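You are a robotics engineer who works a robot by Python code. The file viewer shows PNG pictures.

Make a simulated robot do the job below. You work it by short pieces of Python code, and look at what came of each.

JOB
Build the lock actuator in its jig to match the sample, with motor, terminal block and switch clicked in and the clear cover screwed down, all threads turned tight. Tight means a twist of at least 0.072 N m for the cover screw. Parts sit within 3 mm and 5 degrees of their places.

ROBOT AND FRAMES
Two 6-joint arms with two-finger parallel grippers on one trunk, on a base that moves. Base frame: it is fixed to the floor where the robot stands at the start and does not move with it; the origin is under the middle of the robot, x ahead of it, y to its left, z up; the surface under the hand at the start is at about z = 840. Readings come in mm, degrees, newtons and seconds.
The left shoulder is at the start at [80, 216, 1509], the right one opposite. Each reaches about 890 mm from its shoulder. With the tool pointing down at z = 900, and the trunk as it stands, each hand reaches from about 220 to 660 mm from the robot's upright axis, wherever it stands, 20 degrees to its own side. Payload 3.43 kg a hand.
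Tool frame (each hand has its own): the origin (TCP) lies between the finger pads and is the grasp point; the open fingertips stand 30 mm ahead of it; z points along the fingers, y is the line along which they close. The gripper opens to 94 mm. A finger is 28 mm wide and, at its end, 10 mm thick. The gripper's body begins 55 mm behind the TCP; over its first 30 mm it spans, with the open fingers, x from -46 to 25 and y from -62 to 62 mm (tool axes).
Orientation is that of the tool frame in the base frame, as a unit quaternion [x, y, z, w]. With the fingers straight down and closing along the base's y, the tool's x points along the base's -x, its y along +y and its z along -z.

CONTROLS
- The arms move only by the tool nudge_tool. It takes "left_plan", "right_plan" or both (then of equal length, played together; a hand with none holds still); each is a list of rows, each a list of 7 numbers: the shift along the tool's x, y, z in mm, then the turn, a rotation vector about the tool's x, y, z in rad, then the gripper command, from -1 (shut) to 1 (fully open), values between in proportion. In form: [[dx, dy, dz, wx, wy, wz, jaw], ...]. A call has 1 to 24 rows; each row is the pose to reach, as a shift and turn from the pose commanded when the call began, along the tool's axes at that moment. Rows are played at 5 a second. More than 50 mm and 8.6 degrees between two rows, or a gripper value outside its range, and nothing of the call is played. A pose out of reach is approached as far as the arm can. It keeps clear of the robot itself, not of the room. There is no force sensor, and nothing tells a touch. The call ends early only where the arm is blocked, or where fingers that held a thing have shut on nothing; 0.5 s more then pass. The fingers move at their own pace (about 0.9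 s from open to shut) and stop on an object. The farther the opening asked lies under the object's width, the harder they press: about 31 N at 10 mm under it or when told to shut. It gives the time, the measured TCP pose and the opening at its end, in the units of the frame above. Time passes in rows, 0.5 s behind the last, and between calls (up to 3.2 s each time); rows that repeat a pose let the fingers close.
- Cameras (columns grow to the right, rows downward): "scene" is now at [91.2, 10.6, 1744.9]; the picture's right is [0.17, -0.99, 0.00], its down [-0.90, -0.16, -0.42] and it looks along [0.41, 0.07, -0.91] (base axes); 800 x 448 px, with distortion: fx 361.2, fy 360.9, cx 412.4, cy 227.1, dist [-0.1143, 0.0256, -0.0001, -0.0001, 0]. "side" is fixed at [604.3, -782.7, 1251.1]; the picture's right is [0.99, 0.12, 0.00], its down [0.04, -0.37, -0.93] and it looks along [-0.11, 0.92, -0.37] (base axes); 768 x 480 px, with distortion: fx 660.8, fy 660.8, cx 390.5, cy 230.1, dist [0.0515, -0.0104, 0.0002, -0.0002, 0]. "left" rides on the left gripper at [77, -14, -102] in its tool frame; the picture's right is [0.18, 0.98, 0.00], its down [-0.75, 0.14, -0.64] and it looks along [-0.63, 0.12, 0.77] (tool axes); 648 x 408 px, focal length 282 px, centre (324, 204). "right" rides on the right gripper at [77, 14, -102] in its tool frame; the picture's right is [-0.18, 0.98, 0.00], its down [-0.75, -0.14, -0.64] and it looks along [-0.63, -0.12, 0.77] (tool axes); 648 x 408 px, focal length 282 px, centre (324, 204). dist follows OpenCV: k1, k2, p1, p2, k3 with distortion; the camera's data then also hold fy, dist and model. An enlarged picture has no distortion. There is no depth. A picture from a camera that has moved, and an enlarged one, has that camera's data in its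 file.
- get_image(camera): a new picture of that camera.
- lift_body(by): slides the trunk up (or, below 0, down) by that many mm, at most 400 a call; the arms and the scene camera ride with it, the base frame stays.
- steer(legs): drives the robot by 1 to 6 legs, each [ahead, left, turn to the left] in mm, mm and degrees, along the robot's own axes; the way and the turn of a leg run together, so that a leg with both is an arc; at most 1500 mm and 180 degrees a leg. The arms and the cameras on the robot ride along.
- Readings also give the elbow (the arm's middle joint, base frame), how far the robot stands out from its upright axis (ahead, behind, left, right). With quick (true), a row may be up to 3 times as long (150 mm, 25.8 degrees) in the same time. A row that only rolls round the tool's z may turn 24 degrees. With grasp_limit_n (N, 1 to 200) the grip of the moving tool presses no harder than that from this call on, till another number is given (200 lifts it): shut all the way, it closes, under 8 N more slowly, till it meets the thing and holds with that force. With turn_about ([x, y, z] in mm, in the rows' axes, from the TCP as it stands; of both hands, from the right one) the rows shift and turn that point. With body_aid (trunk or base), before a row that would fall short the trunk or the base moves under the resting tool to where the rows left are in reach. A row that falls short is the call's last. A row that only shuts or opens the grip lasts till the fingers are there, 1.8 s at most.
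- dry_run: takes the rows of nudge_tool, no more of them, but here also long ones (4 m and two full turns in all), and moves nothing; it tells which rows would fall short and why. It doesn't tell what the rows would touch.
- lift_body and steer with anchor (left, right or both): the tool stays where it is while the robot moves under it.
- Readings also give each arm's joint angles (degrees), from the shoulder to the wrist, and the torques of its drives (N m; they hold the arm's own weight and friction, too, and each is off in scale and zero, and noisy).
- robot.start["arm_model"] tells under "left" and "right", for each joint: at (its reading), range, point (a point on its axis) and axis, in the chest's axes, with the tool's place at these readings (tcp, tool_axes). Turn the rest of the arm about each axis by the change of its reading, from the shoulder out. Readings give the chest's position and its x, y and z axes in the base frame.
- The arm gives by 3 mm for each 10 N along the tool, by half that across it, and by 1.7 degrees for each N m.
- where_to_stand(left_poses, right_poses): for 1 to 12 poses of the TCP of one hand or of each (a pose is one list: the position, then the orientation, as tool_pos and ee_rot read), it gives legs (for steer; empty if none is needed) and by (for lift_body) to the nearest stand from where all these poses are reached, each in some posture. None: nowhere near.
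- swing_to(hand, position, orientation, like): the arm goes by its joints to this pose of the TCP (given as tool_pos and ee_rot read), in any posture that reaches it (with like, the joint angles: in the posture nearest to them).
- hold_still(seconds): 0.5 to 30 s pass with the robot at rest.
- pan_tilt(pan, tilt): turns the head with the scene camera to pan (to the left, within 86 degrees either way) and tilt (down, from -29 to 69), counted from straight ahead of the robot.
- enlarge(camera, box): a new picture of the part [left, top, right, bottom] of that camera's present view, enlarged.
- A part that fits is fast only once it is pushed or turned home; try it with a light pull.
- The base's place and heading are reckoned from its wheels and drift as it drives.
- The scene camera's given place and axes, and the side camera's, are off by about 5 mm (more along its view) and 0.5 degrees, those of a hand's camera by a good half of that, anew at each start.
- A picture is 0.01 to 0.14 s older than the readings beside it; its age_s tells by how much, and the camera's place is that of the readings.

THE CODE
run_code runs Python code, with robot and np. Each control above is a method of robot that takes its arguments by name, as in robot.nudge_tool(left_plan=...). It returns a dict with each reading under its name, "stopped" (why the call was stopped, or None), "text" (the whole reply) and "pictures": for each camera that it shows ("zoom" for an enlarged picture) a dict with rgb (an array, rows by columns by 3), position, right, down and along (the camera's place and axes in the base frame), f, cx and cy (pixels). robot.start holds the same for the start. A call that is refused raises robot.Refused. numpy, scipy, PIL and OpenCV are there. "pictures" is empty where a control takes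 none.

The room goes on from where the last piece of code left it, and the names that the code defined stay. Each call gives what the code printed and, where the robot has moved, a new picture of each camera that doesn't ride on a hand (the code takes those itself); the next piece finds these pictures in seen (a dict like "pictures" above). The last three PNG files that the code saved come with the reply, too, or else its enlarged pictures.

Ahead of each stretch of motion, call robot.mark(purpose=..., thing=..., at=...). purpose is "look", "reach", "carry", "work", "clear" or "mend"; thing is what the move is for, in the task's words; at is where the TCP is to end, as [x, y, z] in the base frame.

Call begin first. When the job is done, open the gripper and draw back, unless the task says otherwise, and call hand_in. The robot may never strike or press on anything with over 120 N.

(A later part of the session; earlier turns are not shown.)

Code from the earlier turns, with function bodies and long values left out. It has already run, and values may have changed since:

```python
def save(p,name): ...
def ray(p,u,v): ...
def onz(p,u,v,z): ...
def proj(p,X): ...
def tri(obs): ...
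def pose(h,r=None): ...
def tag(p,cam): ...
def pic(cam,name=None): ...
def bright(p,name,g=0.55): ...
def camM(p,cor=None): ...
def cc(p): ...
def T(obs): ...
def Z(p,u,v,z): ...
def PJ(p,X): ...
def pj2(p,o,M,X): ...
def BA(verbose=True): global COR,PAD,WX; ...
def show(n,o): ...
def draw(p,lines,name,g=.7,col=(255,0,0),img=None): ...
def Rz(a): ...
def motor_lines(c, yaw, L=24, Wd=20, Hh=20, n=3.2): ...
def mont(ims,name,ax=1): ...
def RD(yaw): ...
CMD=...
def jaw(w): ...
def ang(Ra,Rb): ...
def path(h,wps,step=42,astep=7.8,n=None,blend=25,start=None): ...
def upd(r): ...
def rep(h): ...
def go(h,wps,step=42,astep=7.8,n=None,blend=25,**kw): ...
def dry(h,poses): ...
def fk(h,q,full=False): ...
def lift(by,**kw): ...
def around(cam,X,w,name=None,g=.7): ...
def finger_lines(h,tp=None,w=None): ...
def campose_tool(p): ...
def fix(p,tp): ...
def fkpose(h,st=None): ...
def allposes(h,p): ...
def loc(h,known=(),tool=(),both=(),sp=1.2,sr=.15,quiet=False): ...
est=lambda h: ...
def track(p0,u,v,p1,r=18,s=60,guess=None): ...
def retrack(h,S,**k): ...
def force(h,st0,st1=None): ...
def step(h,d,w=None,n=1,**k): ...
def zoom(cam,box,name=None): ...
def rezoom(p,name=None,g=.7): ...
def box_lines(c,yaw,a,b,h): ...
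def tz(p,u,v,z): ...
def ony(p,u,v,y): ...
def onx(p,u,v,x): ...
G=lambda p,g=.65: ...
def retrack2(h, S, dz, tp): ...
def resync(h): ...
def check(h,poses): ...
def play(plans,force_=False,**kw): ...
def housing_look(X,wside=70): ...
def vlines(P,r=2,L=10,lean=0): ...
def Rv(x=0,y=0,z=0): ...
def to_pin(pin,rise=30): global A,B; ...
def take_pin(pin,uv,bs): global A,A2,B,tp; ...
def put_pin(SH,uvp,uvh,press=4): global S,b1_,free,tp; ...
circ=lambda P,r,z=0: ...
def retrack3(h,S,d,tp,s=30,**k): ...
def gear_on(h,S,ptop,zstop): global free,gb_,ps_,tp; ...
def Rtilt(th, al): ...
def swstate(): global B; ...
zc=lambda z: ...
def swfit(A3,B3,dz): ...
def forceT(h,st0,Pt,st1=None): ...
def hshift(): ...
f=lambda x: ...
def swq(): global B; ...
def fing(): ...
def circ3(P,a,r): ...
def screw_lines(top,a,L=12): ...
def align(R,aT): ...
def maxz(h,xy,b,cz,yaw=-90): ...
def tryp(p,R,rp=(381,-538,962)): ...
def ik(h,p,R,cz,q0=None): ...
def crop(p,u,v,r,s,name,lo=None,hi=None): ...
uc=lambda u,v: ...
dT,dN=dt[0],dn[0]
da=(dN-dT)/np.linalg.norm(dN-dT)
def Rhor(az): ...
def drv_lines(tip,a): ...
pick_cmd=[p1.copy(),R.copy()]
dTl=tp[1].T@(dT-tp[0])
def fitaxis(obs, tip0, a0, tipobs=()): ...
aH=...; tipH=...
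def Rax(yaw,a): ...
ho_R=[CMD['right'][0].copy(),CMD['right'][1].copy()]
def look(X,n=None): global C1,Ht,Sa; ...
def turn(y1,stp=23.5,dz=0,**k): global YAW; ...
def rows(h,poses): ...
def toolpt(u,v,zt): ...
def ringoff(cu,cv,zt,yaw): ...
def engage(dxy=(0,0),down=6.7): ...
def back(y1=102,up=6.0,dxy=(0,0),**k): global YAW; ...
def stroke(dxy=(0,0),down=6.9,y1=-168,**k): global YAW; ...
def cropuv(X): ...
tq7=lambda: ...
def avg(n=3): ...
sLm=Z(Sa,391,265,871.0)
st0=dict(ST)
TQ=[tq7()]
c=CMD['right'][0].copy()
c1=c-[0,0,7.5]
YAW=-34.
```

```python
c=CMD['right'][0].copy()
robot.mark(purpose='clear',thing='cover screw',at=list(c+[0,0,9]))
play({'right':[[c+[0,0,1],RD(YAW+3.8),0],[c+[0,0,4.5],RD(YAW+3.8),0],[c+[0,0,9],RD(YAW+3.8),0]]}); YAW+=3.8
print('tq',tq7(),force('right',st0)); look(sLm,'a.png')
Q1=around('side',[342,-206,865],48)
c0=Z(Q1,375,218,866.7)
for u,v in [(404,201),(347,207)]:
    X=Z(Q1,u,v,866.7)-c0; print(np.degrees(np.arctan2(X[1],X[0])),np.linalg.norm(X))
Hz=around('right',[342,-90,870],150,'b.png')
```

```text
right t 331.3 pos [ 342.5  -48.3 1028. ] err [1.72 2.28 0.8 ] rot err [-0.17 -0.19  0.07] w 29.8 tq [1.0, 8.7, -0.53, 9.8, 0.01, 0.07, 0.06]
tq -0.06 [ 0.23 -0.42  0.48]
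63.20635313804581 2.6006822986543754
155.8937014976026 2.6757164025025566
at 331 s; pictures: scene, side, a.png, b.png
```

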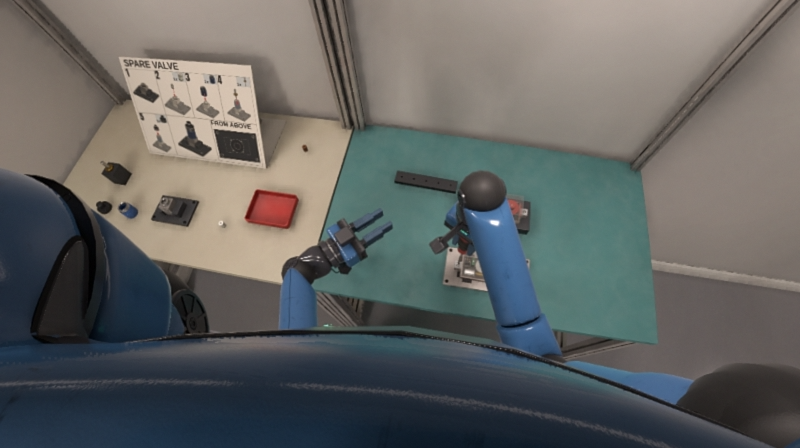

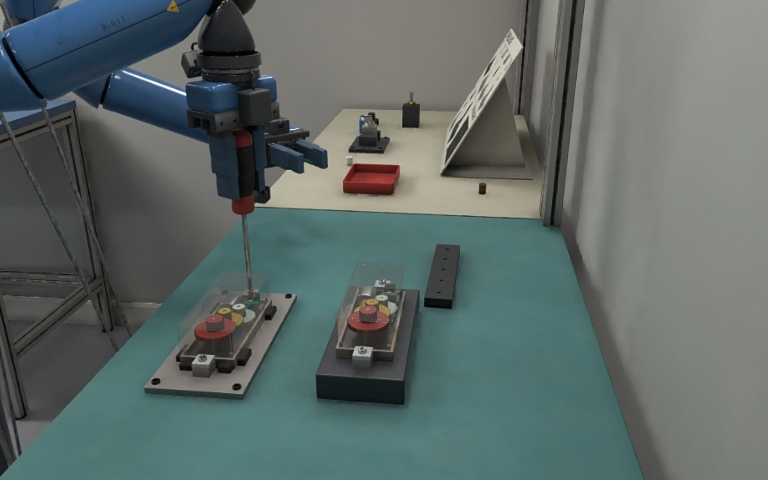

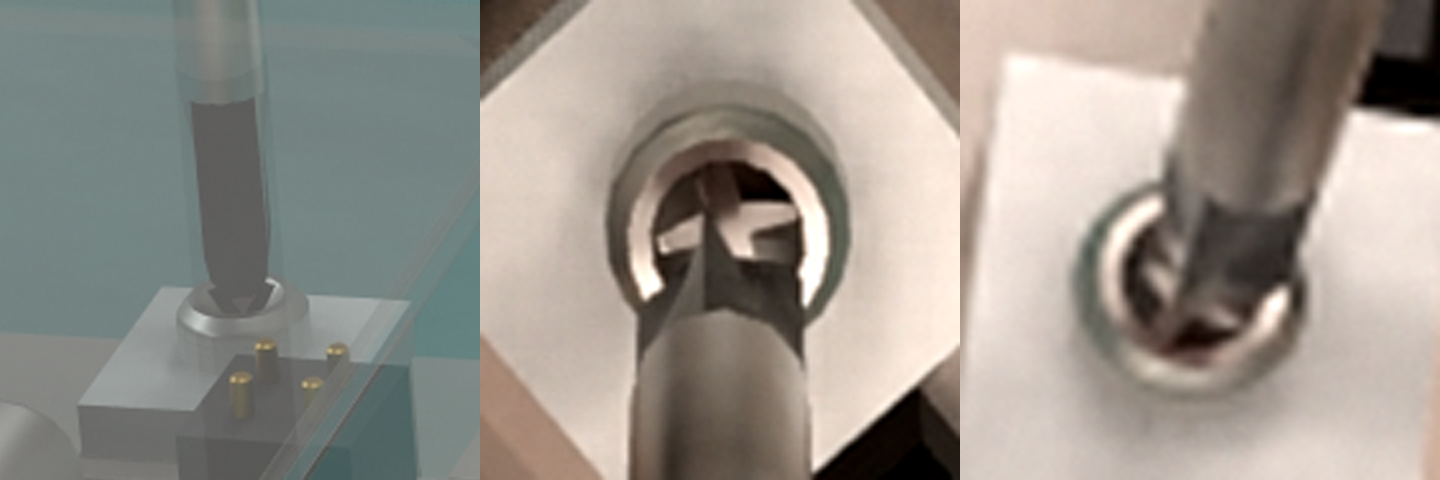

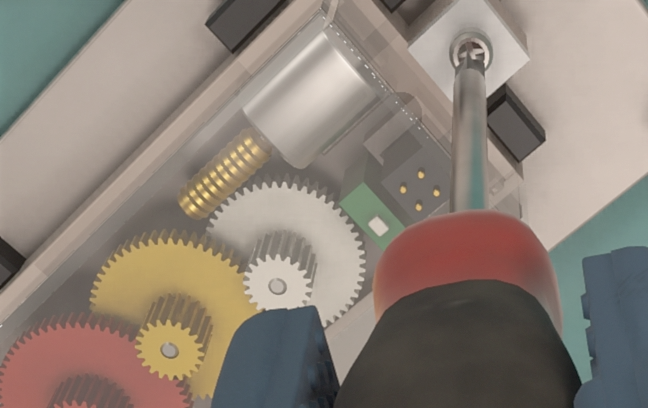

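```python
robot.mark(purpose='carry',thing='screwdriver',at=list(ho_R[0]))
c=CMD['right'][0].copy()
pr_=path('right',[(c+[0,1,9],None,None),(c+[10,22,14],RD(YAW+10),None),(ho_R[0],ho_R[1],None)],step=30,blend=8)
t_=robot.dry_run(right_plan=rows('right',pr_))['text']; print(t_); print([p[0] for p in pr_[:3]])
if 'every row' in t_:
    play({'right':pr_})
    tp=pose('right'); tl=pose('left')
    nk=tp[0]+tp[1]@[0,0,158.2-102]; print('neck in left tool',tl[1].T@(nk-tl[0]))
    D1=around('side',tipH+90*aH,200,'a.png')
```

```text
every row is in reach
[array([ 342.58,  -45.81, 1037.1 ]), array([ 350.14,  -30.03, 1040.81]), array([ 357.84,  -16.26, 1042.96])]
right t 334.2 pos [ 424.4  102.9 1059.2] err [ 1.28  5.17 -0.07] rot err [-0.28 -0.32 -0.19] w 29.8 tq [1.47, 14.7, -1.3, 10.42, 0.12, 0.07, 0.18]
neck in left tool [-17.62   2.14  82.65]
at 334 s; pictures: scene, side, a.png
```

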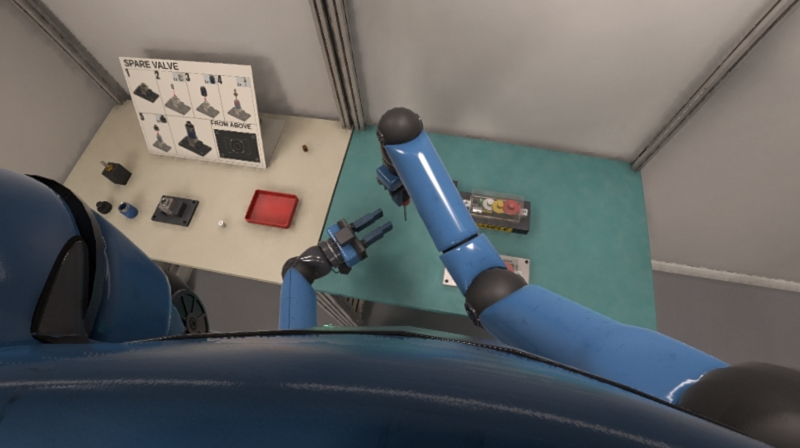

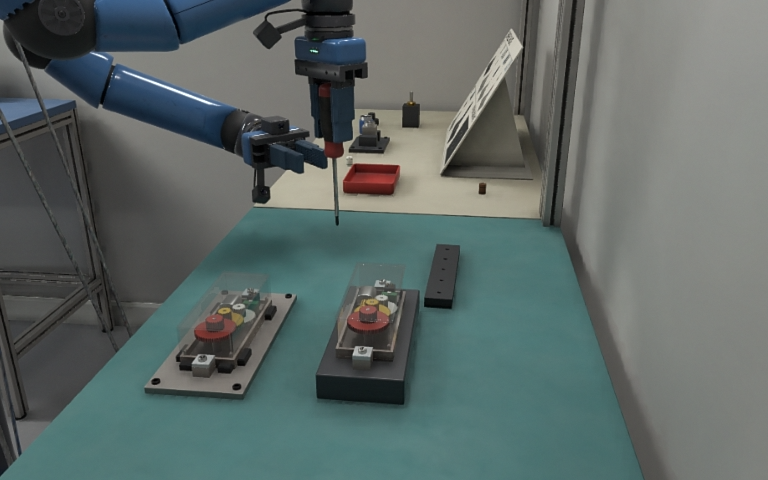

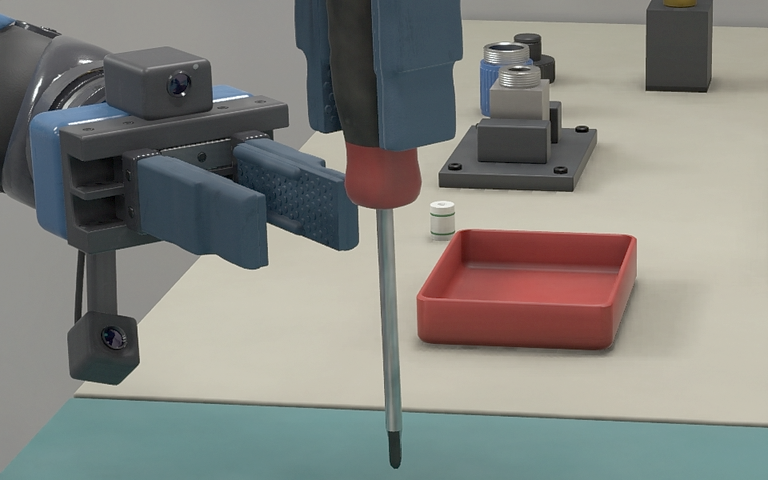

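```python
c,R,_=CMD['left']; p1=c+R@[0.5,1.6,60.0]
robot.mark(purpose='reach',thing='screwdriver',at=list(p1))
pl_=path('left',[(p1,None,22)],n=3)+[[p1,R,0]]
t_=robot.dry_run(left_plan=rows('left',pl_))['text']; print(t_)
if 'every row' in t_:
    play({'left':pl_})
    tp=pose('right'); tl=pose('left')
    nk=tp[0]+tp[1]@[0,0,158.2-102]; print('neck in left tool',tl[1].T@(nk-tl[0]))
    D1=around('side',tipH+90*aH,200,'a.png'); Hz=zoom('left',[250,100,412,202],'b.png')
```

```text
every row is in reach
left t 335.9 pos [409.8 117.9 985.1] err [-0.42  0.86  1.6 ] rot err [ 0.12 -0.14 -0.26] w 5.0 tq [0.26, 4.44, 0.02, 7.56, 1.33, -0.44, 0.05]
neck in left tool [-18.3    0.39  21.68]
at 336 s; pictures: scene, side, a.png, b.png
```

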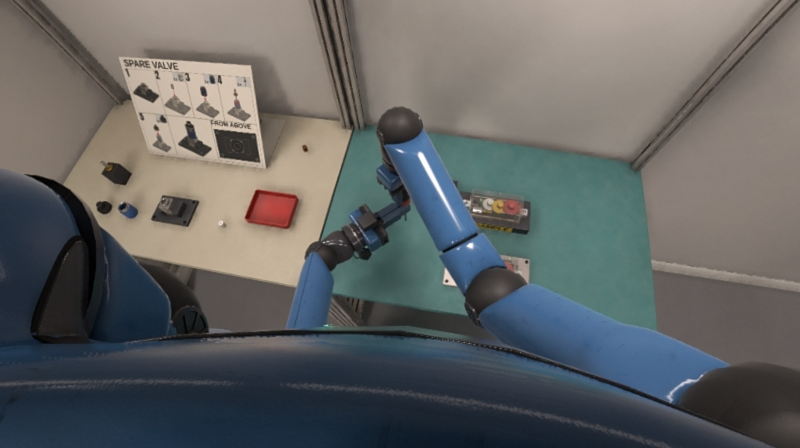

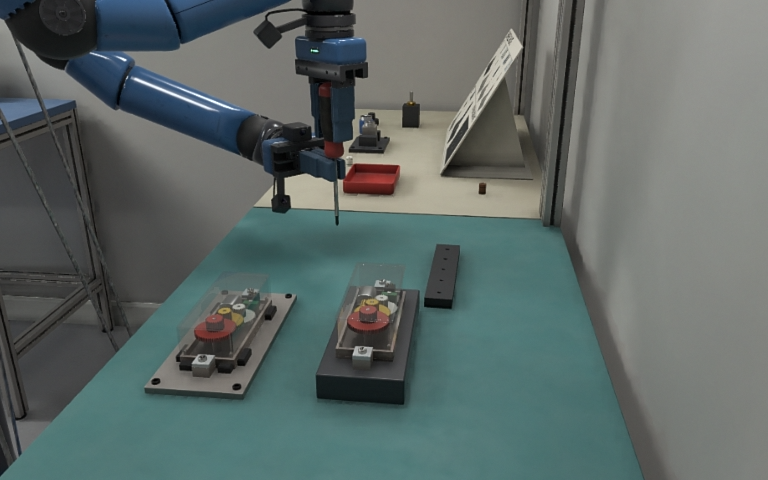

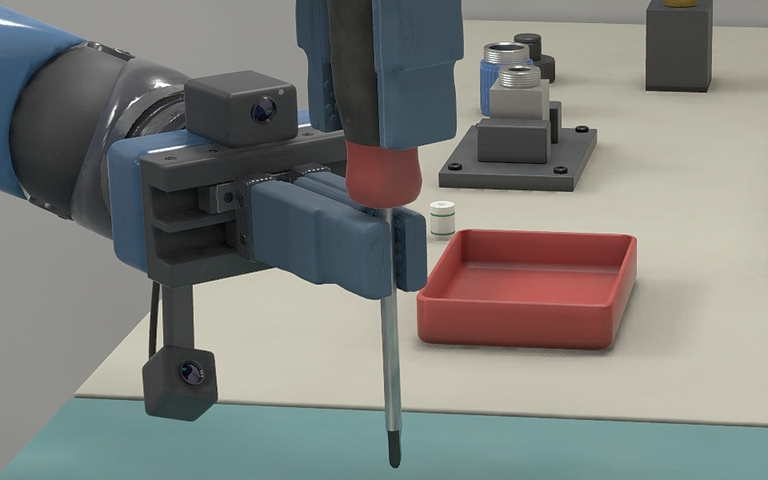

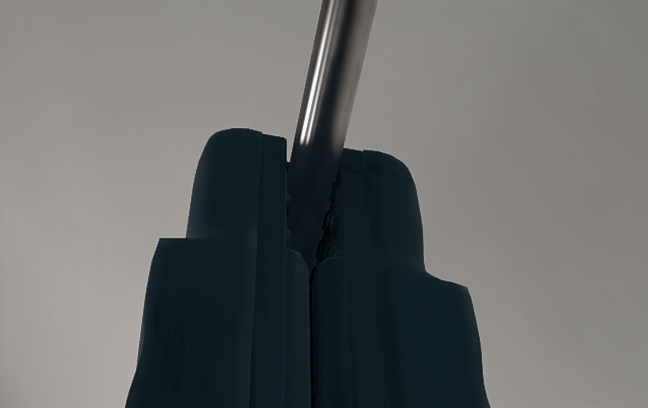

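```python
c,R,_=CMD['right']
robot.mark(purpose='clear',thing='screwdriver',at=list(c+62*R[:,0]))
play({'right':[[c,R,60]]+path('right',[(c+62*R[:,0],None,60)],n=3,start=[c,R,60])})
robot.mark(purpose='carry',thing='screwdriver',at=list(pick_cmd[0]))
cl=CMD['left']
pl_=path('left',[(pick_cmd[0]+[0,0,42],pick_cmd[1],None),(pick_cmd[0]+[0,0,7],None,None)],n=18,blend=15,step=25)
pl_=[[cl[0],cl[1],0]]+pl_
pr_=path('right',[((375,-60,1040),RD(35),70),((375,-300,1034),RD(0),80)],n=13); pr_=pr_+[pr_[-1]]*(len(pl_)-len(pr_))
t_=robot.dry_run(left_plan=rows('left',pl_),right_plan=rows('right',pr_))['text']; print(t_)
print([round((p+R@dTl)[2]) for p,R,w in pl_])
if 'every row' in t_:
    play({'left':pl_,'right':pr_})
    D1=around('side',[422,147,852],150); _=draw(D1,drv_lines(dT,da),'a.png')
```

```text
right t 337.8 pos [ 384.8   52.2 1057.7] err [ 1.12  2.31 -1.2 ] rot err [ 0.24 -0.07 -0.34] w 59.9 tq [0.54, 12.14, -1.31, 8.6, 0.08, -0.06, 0.09]
every row is in reach
[900, 896, 890, 885, 881, 878, 876, 874, 873, 873, 874, 875, 877, 879, 882, 885, 880, 861, 852]
left t 342.1 pos [401.3 149.4 881.3] err [0.37 1.21 1.89] rot err [-0.16  0.07  0.05] w 5.1 tq [0.14, 8.89, -0.39, 8.14, 0.18, -0.06, -0.04]
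right t 342.1 pos [ 375.6 -296.7 1032.1] err [ 0.6  3.3 -1.9] rot err [ 0.11 -0.11  0.11] w 80.0 tq [1.08, 8.32, -1.12, 9.85, 0.16, 0.08, 0.16]
at 342 s; pictures: scene, side, a.png
```

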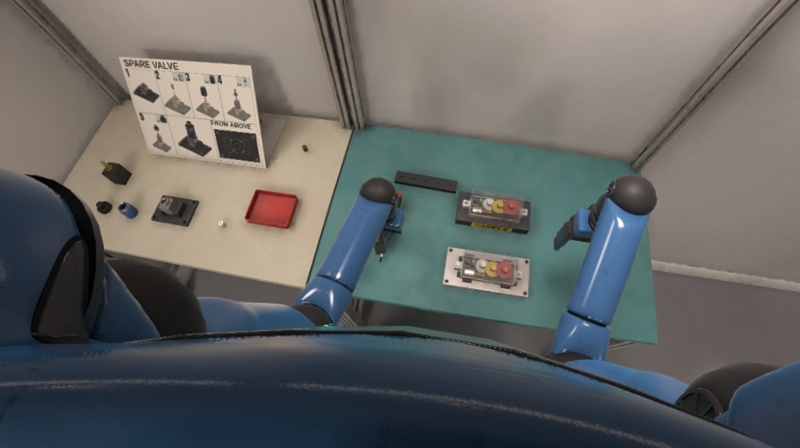

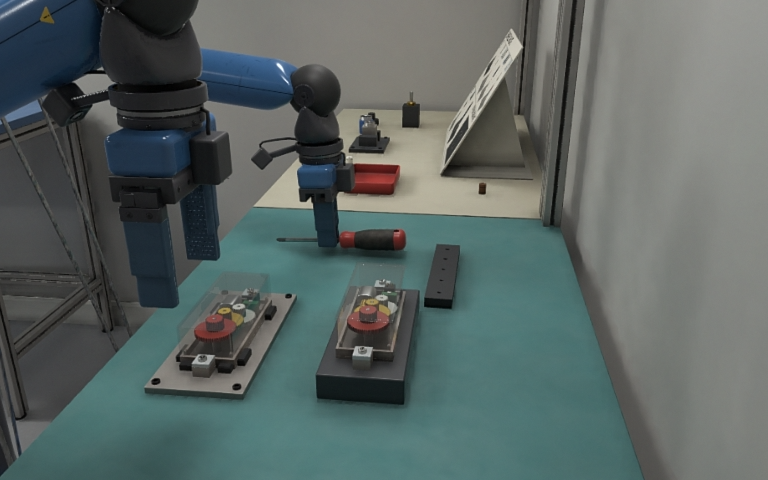

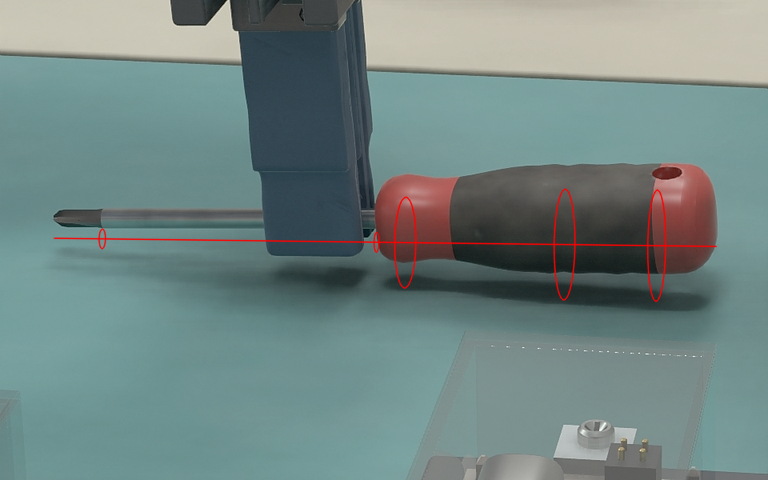

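```python
c,R,_=CMD['left']; p1=c+[0,0,-8.2]
play({'left':[[c+[0,0,-5],R,0],[p1,R,0]]})
robot.mark(purpose='clear',thing='screwdriver',at=[400,200,1000])
play({'left':[[p1,R,26]]+path('left',[(p1+[-2,0,45],None,40),((400,200,1000),RD(0),80)],start=[p1,R,26],step=32)})
D1=around('side',[422,147,852],150); _=draw(D1,drv_lines(dT,da),'a.png')
F1=around('scene',[427,-127,875],170,'b.png',.9)
F2=around('side',[427,-127,880],320,'c.png')
```

```text
left t 342.7 pos [400.  149.8 872.5] err [-0.93  1.61  1.29] rot err [-0.04 -0.04 -0.06] w 5.1 tq [-0.32, 9.09, -0.22, 6.97, 0.27, 0.08, 0.0]
left t 345.0 pos [ 398.2  201.  1001.1] err [-1.8  1.   1.1] rot err [ 0.    0.11 -0.34] w 80.0 tq [-0.24, 9.84, -0.11, 7.39, 0.03, -0.11, 0.03]
at 345 s; pictures: scene, side, a.png, b.png, c.png
```

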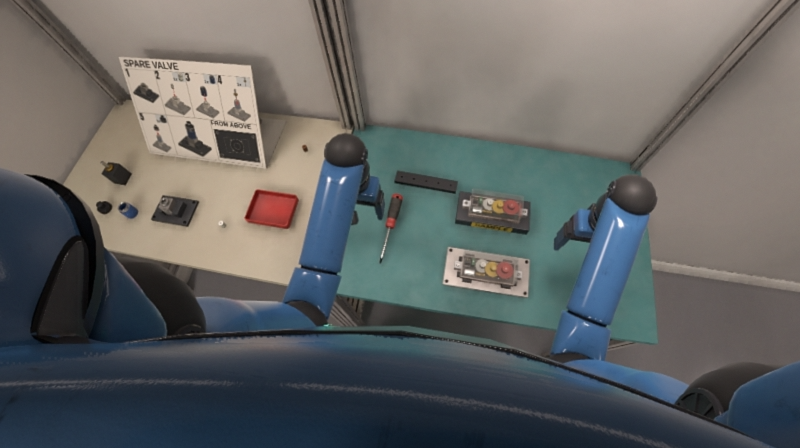

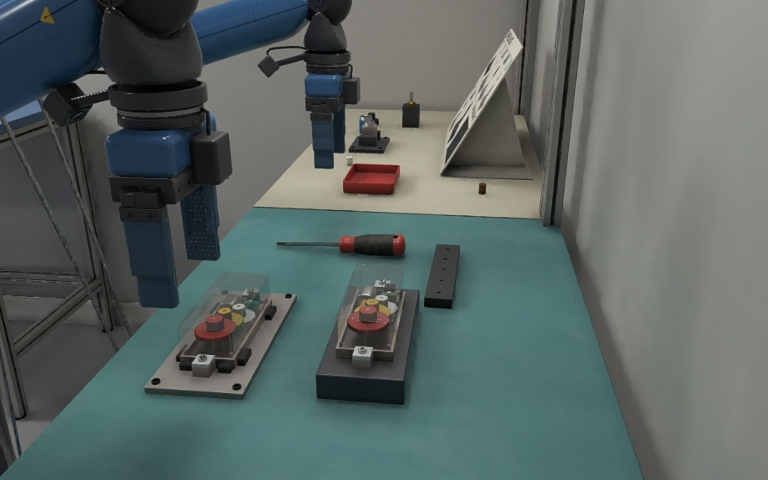

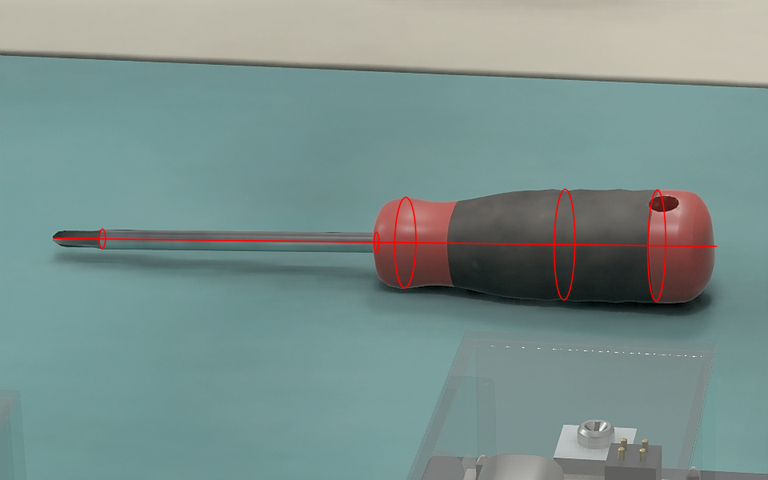

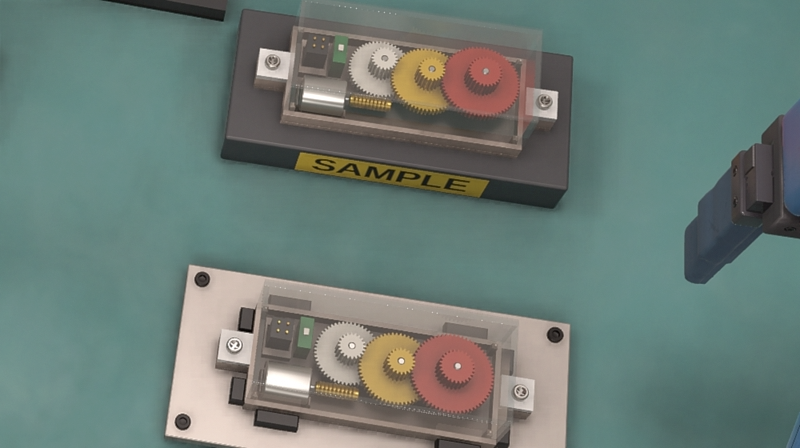

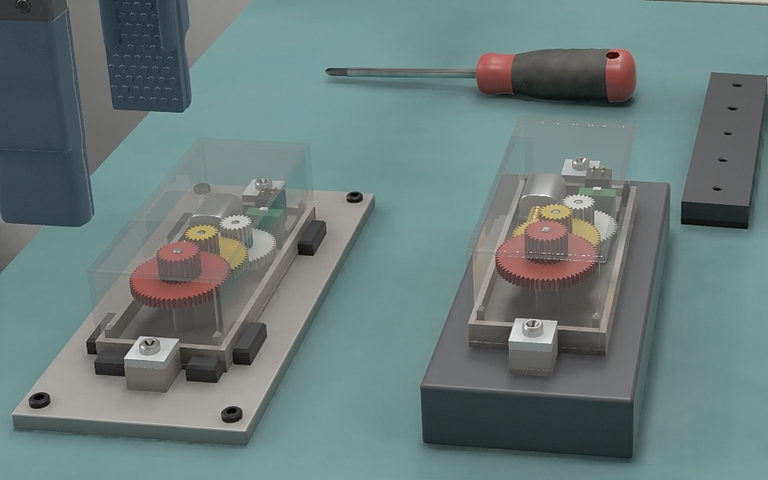

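```python
sh=np.array([-170.3,0,-22.7])
pts=[[WX[k]+sh] for k in ['sscrL','sscrR','sp1','sp2','sp3','ssw','sb1','sb2','sb3','sb4']]
V1=around('side',[345,-100,872],110); _=draw(V1,pts,'a.png')
V2=around('side',np.array([345,-100,872])-sh,110); _=draw(V2,[[p[0]-sh] for p in pts],'b.png')
V3=around('scene',[342,-127,870],90); _=draw(V3,pts,'c.png',g=.9)
```

```text
at 345 s; pictures: a.png, b.png, c.png
```

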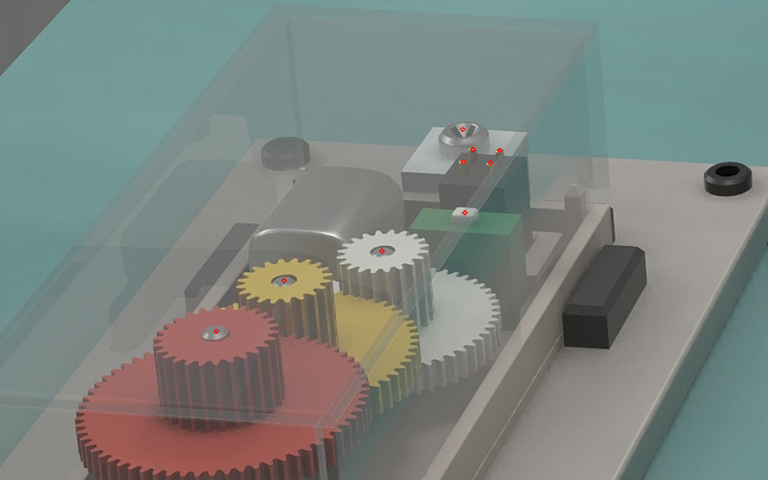

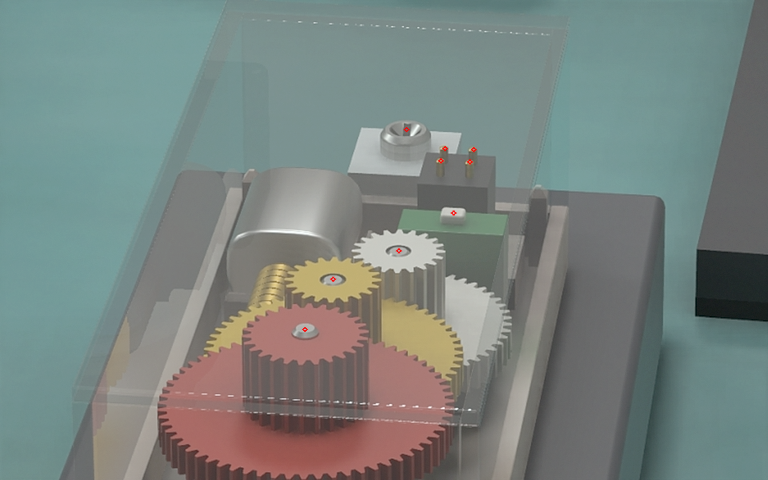

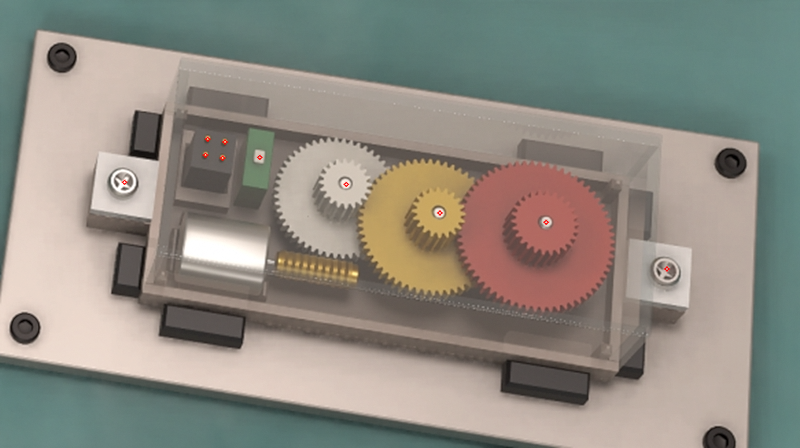

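Request:
hand_in()

```text
Handed in.
```

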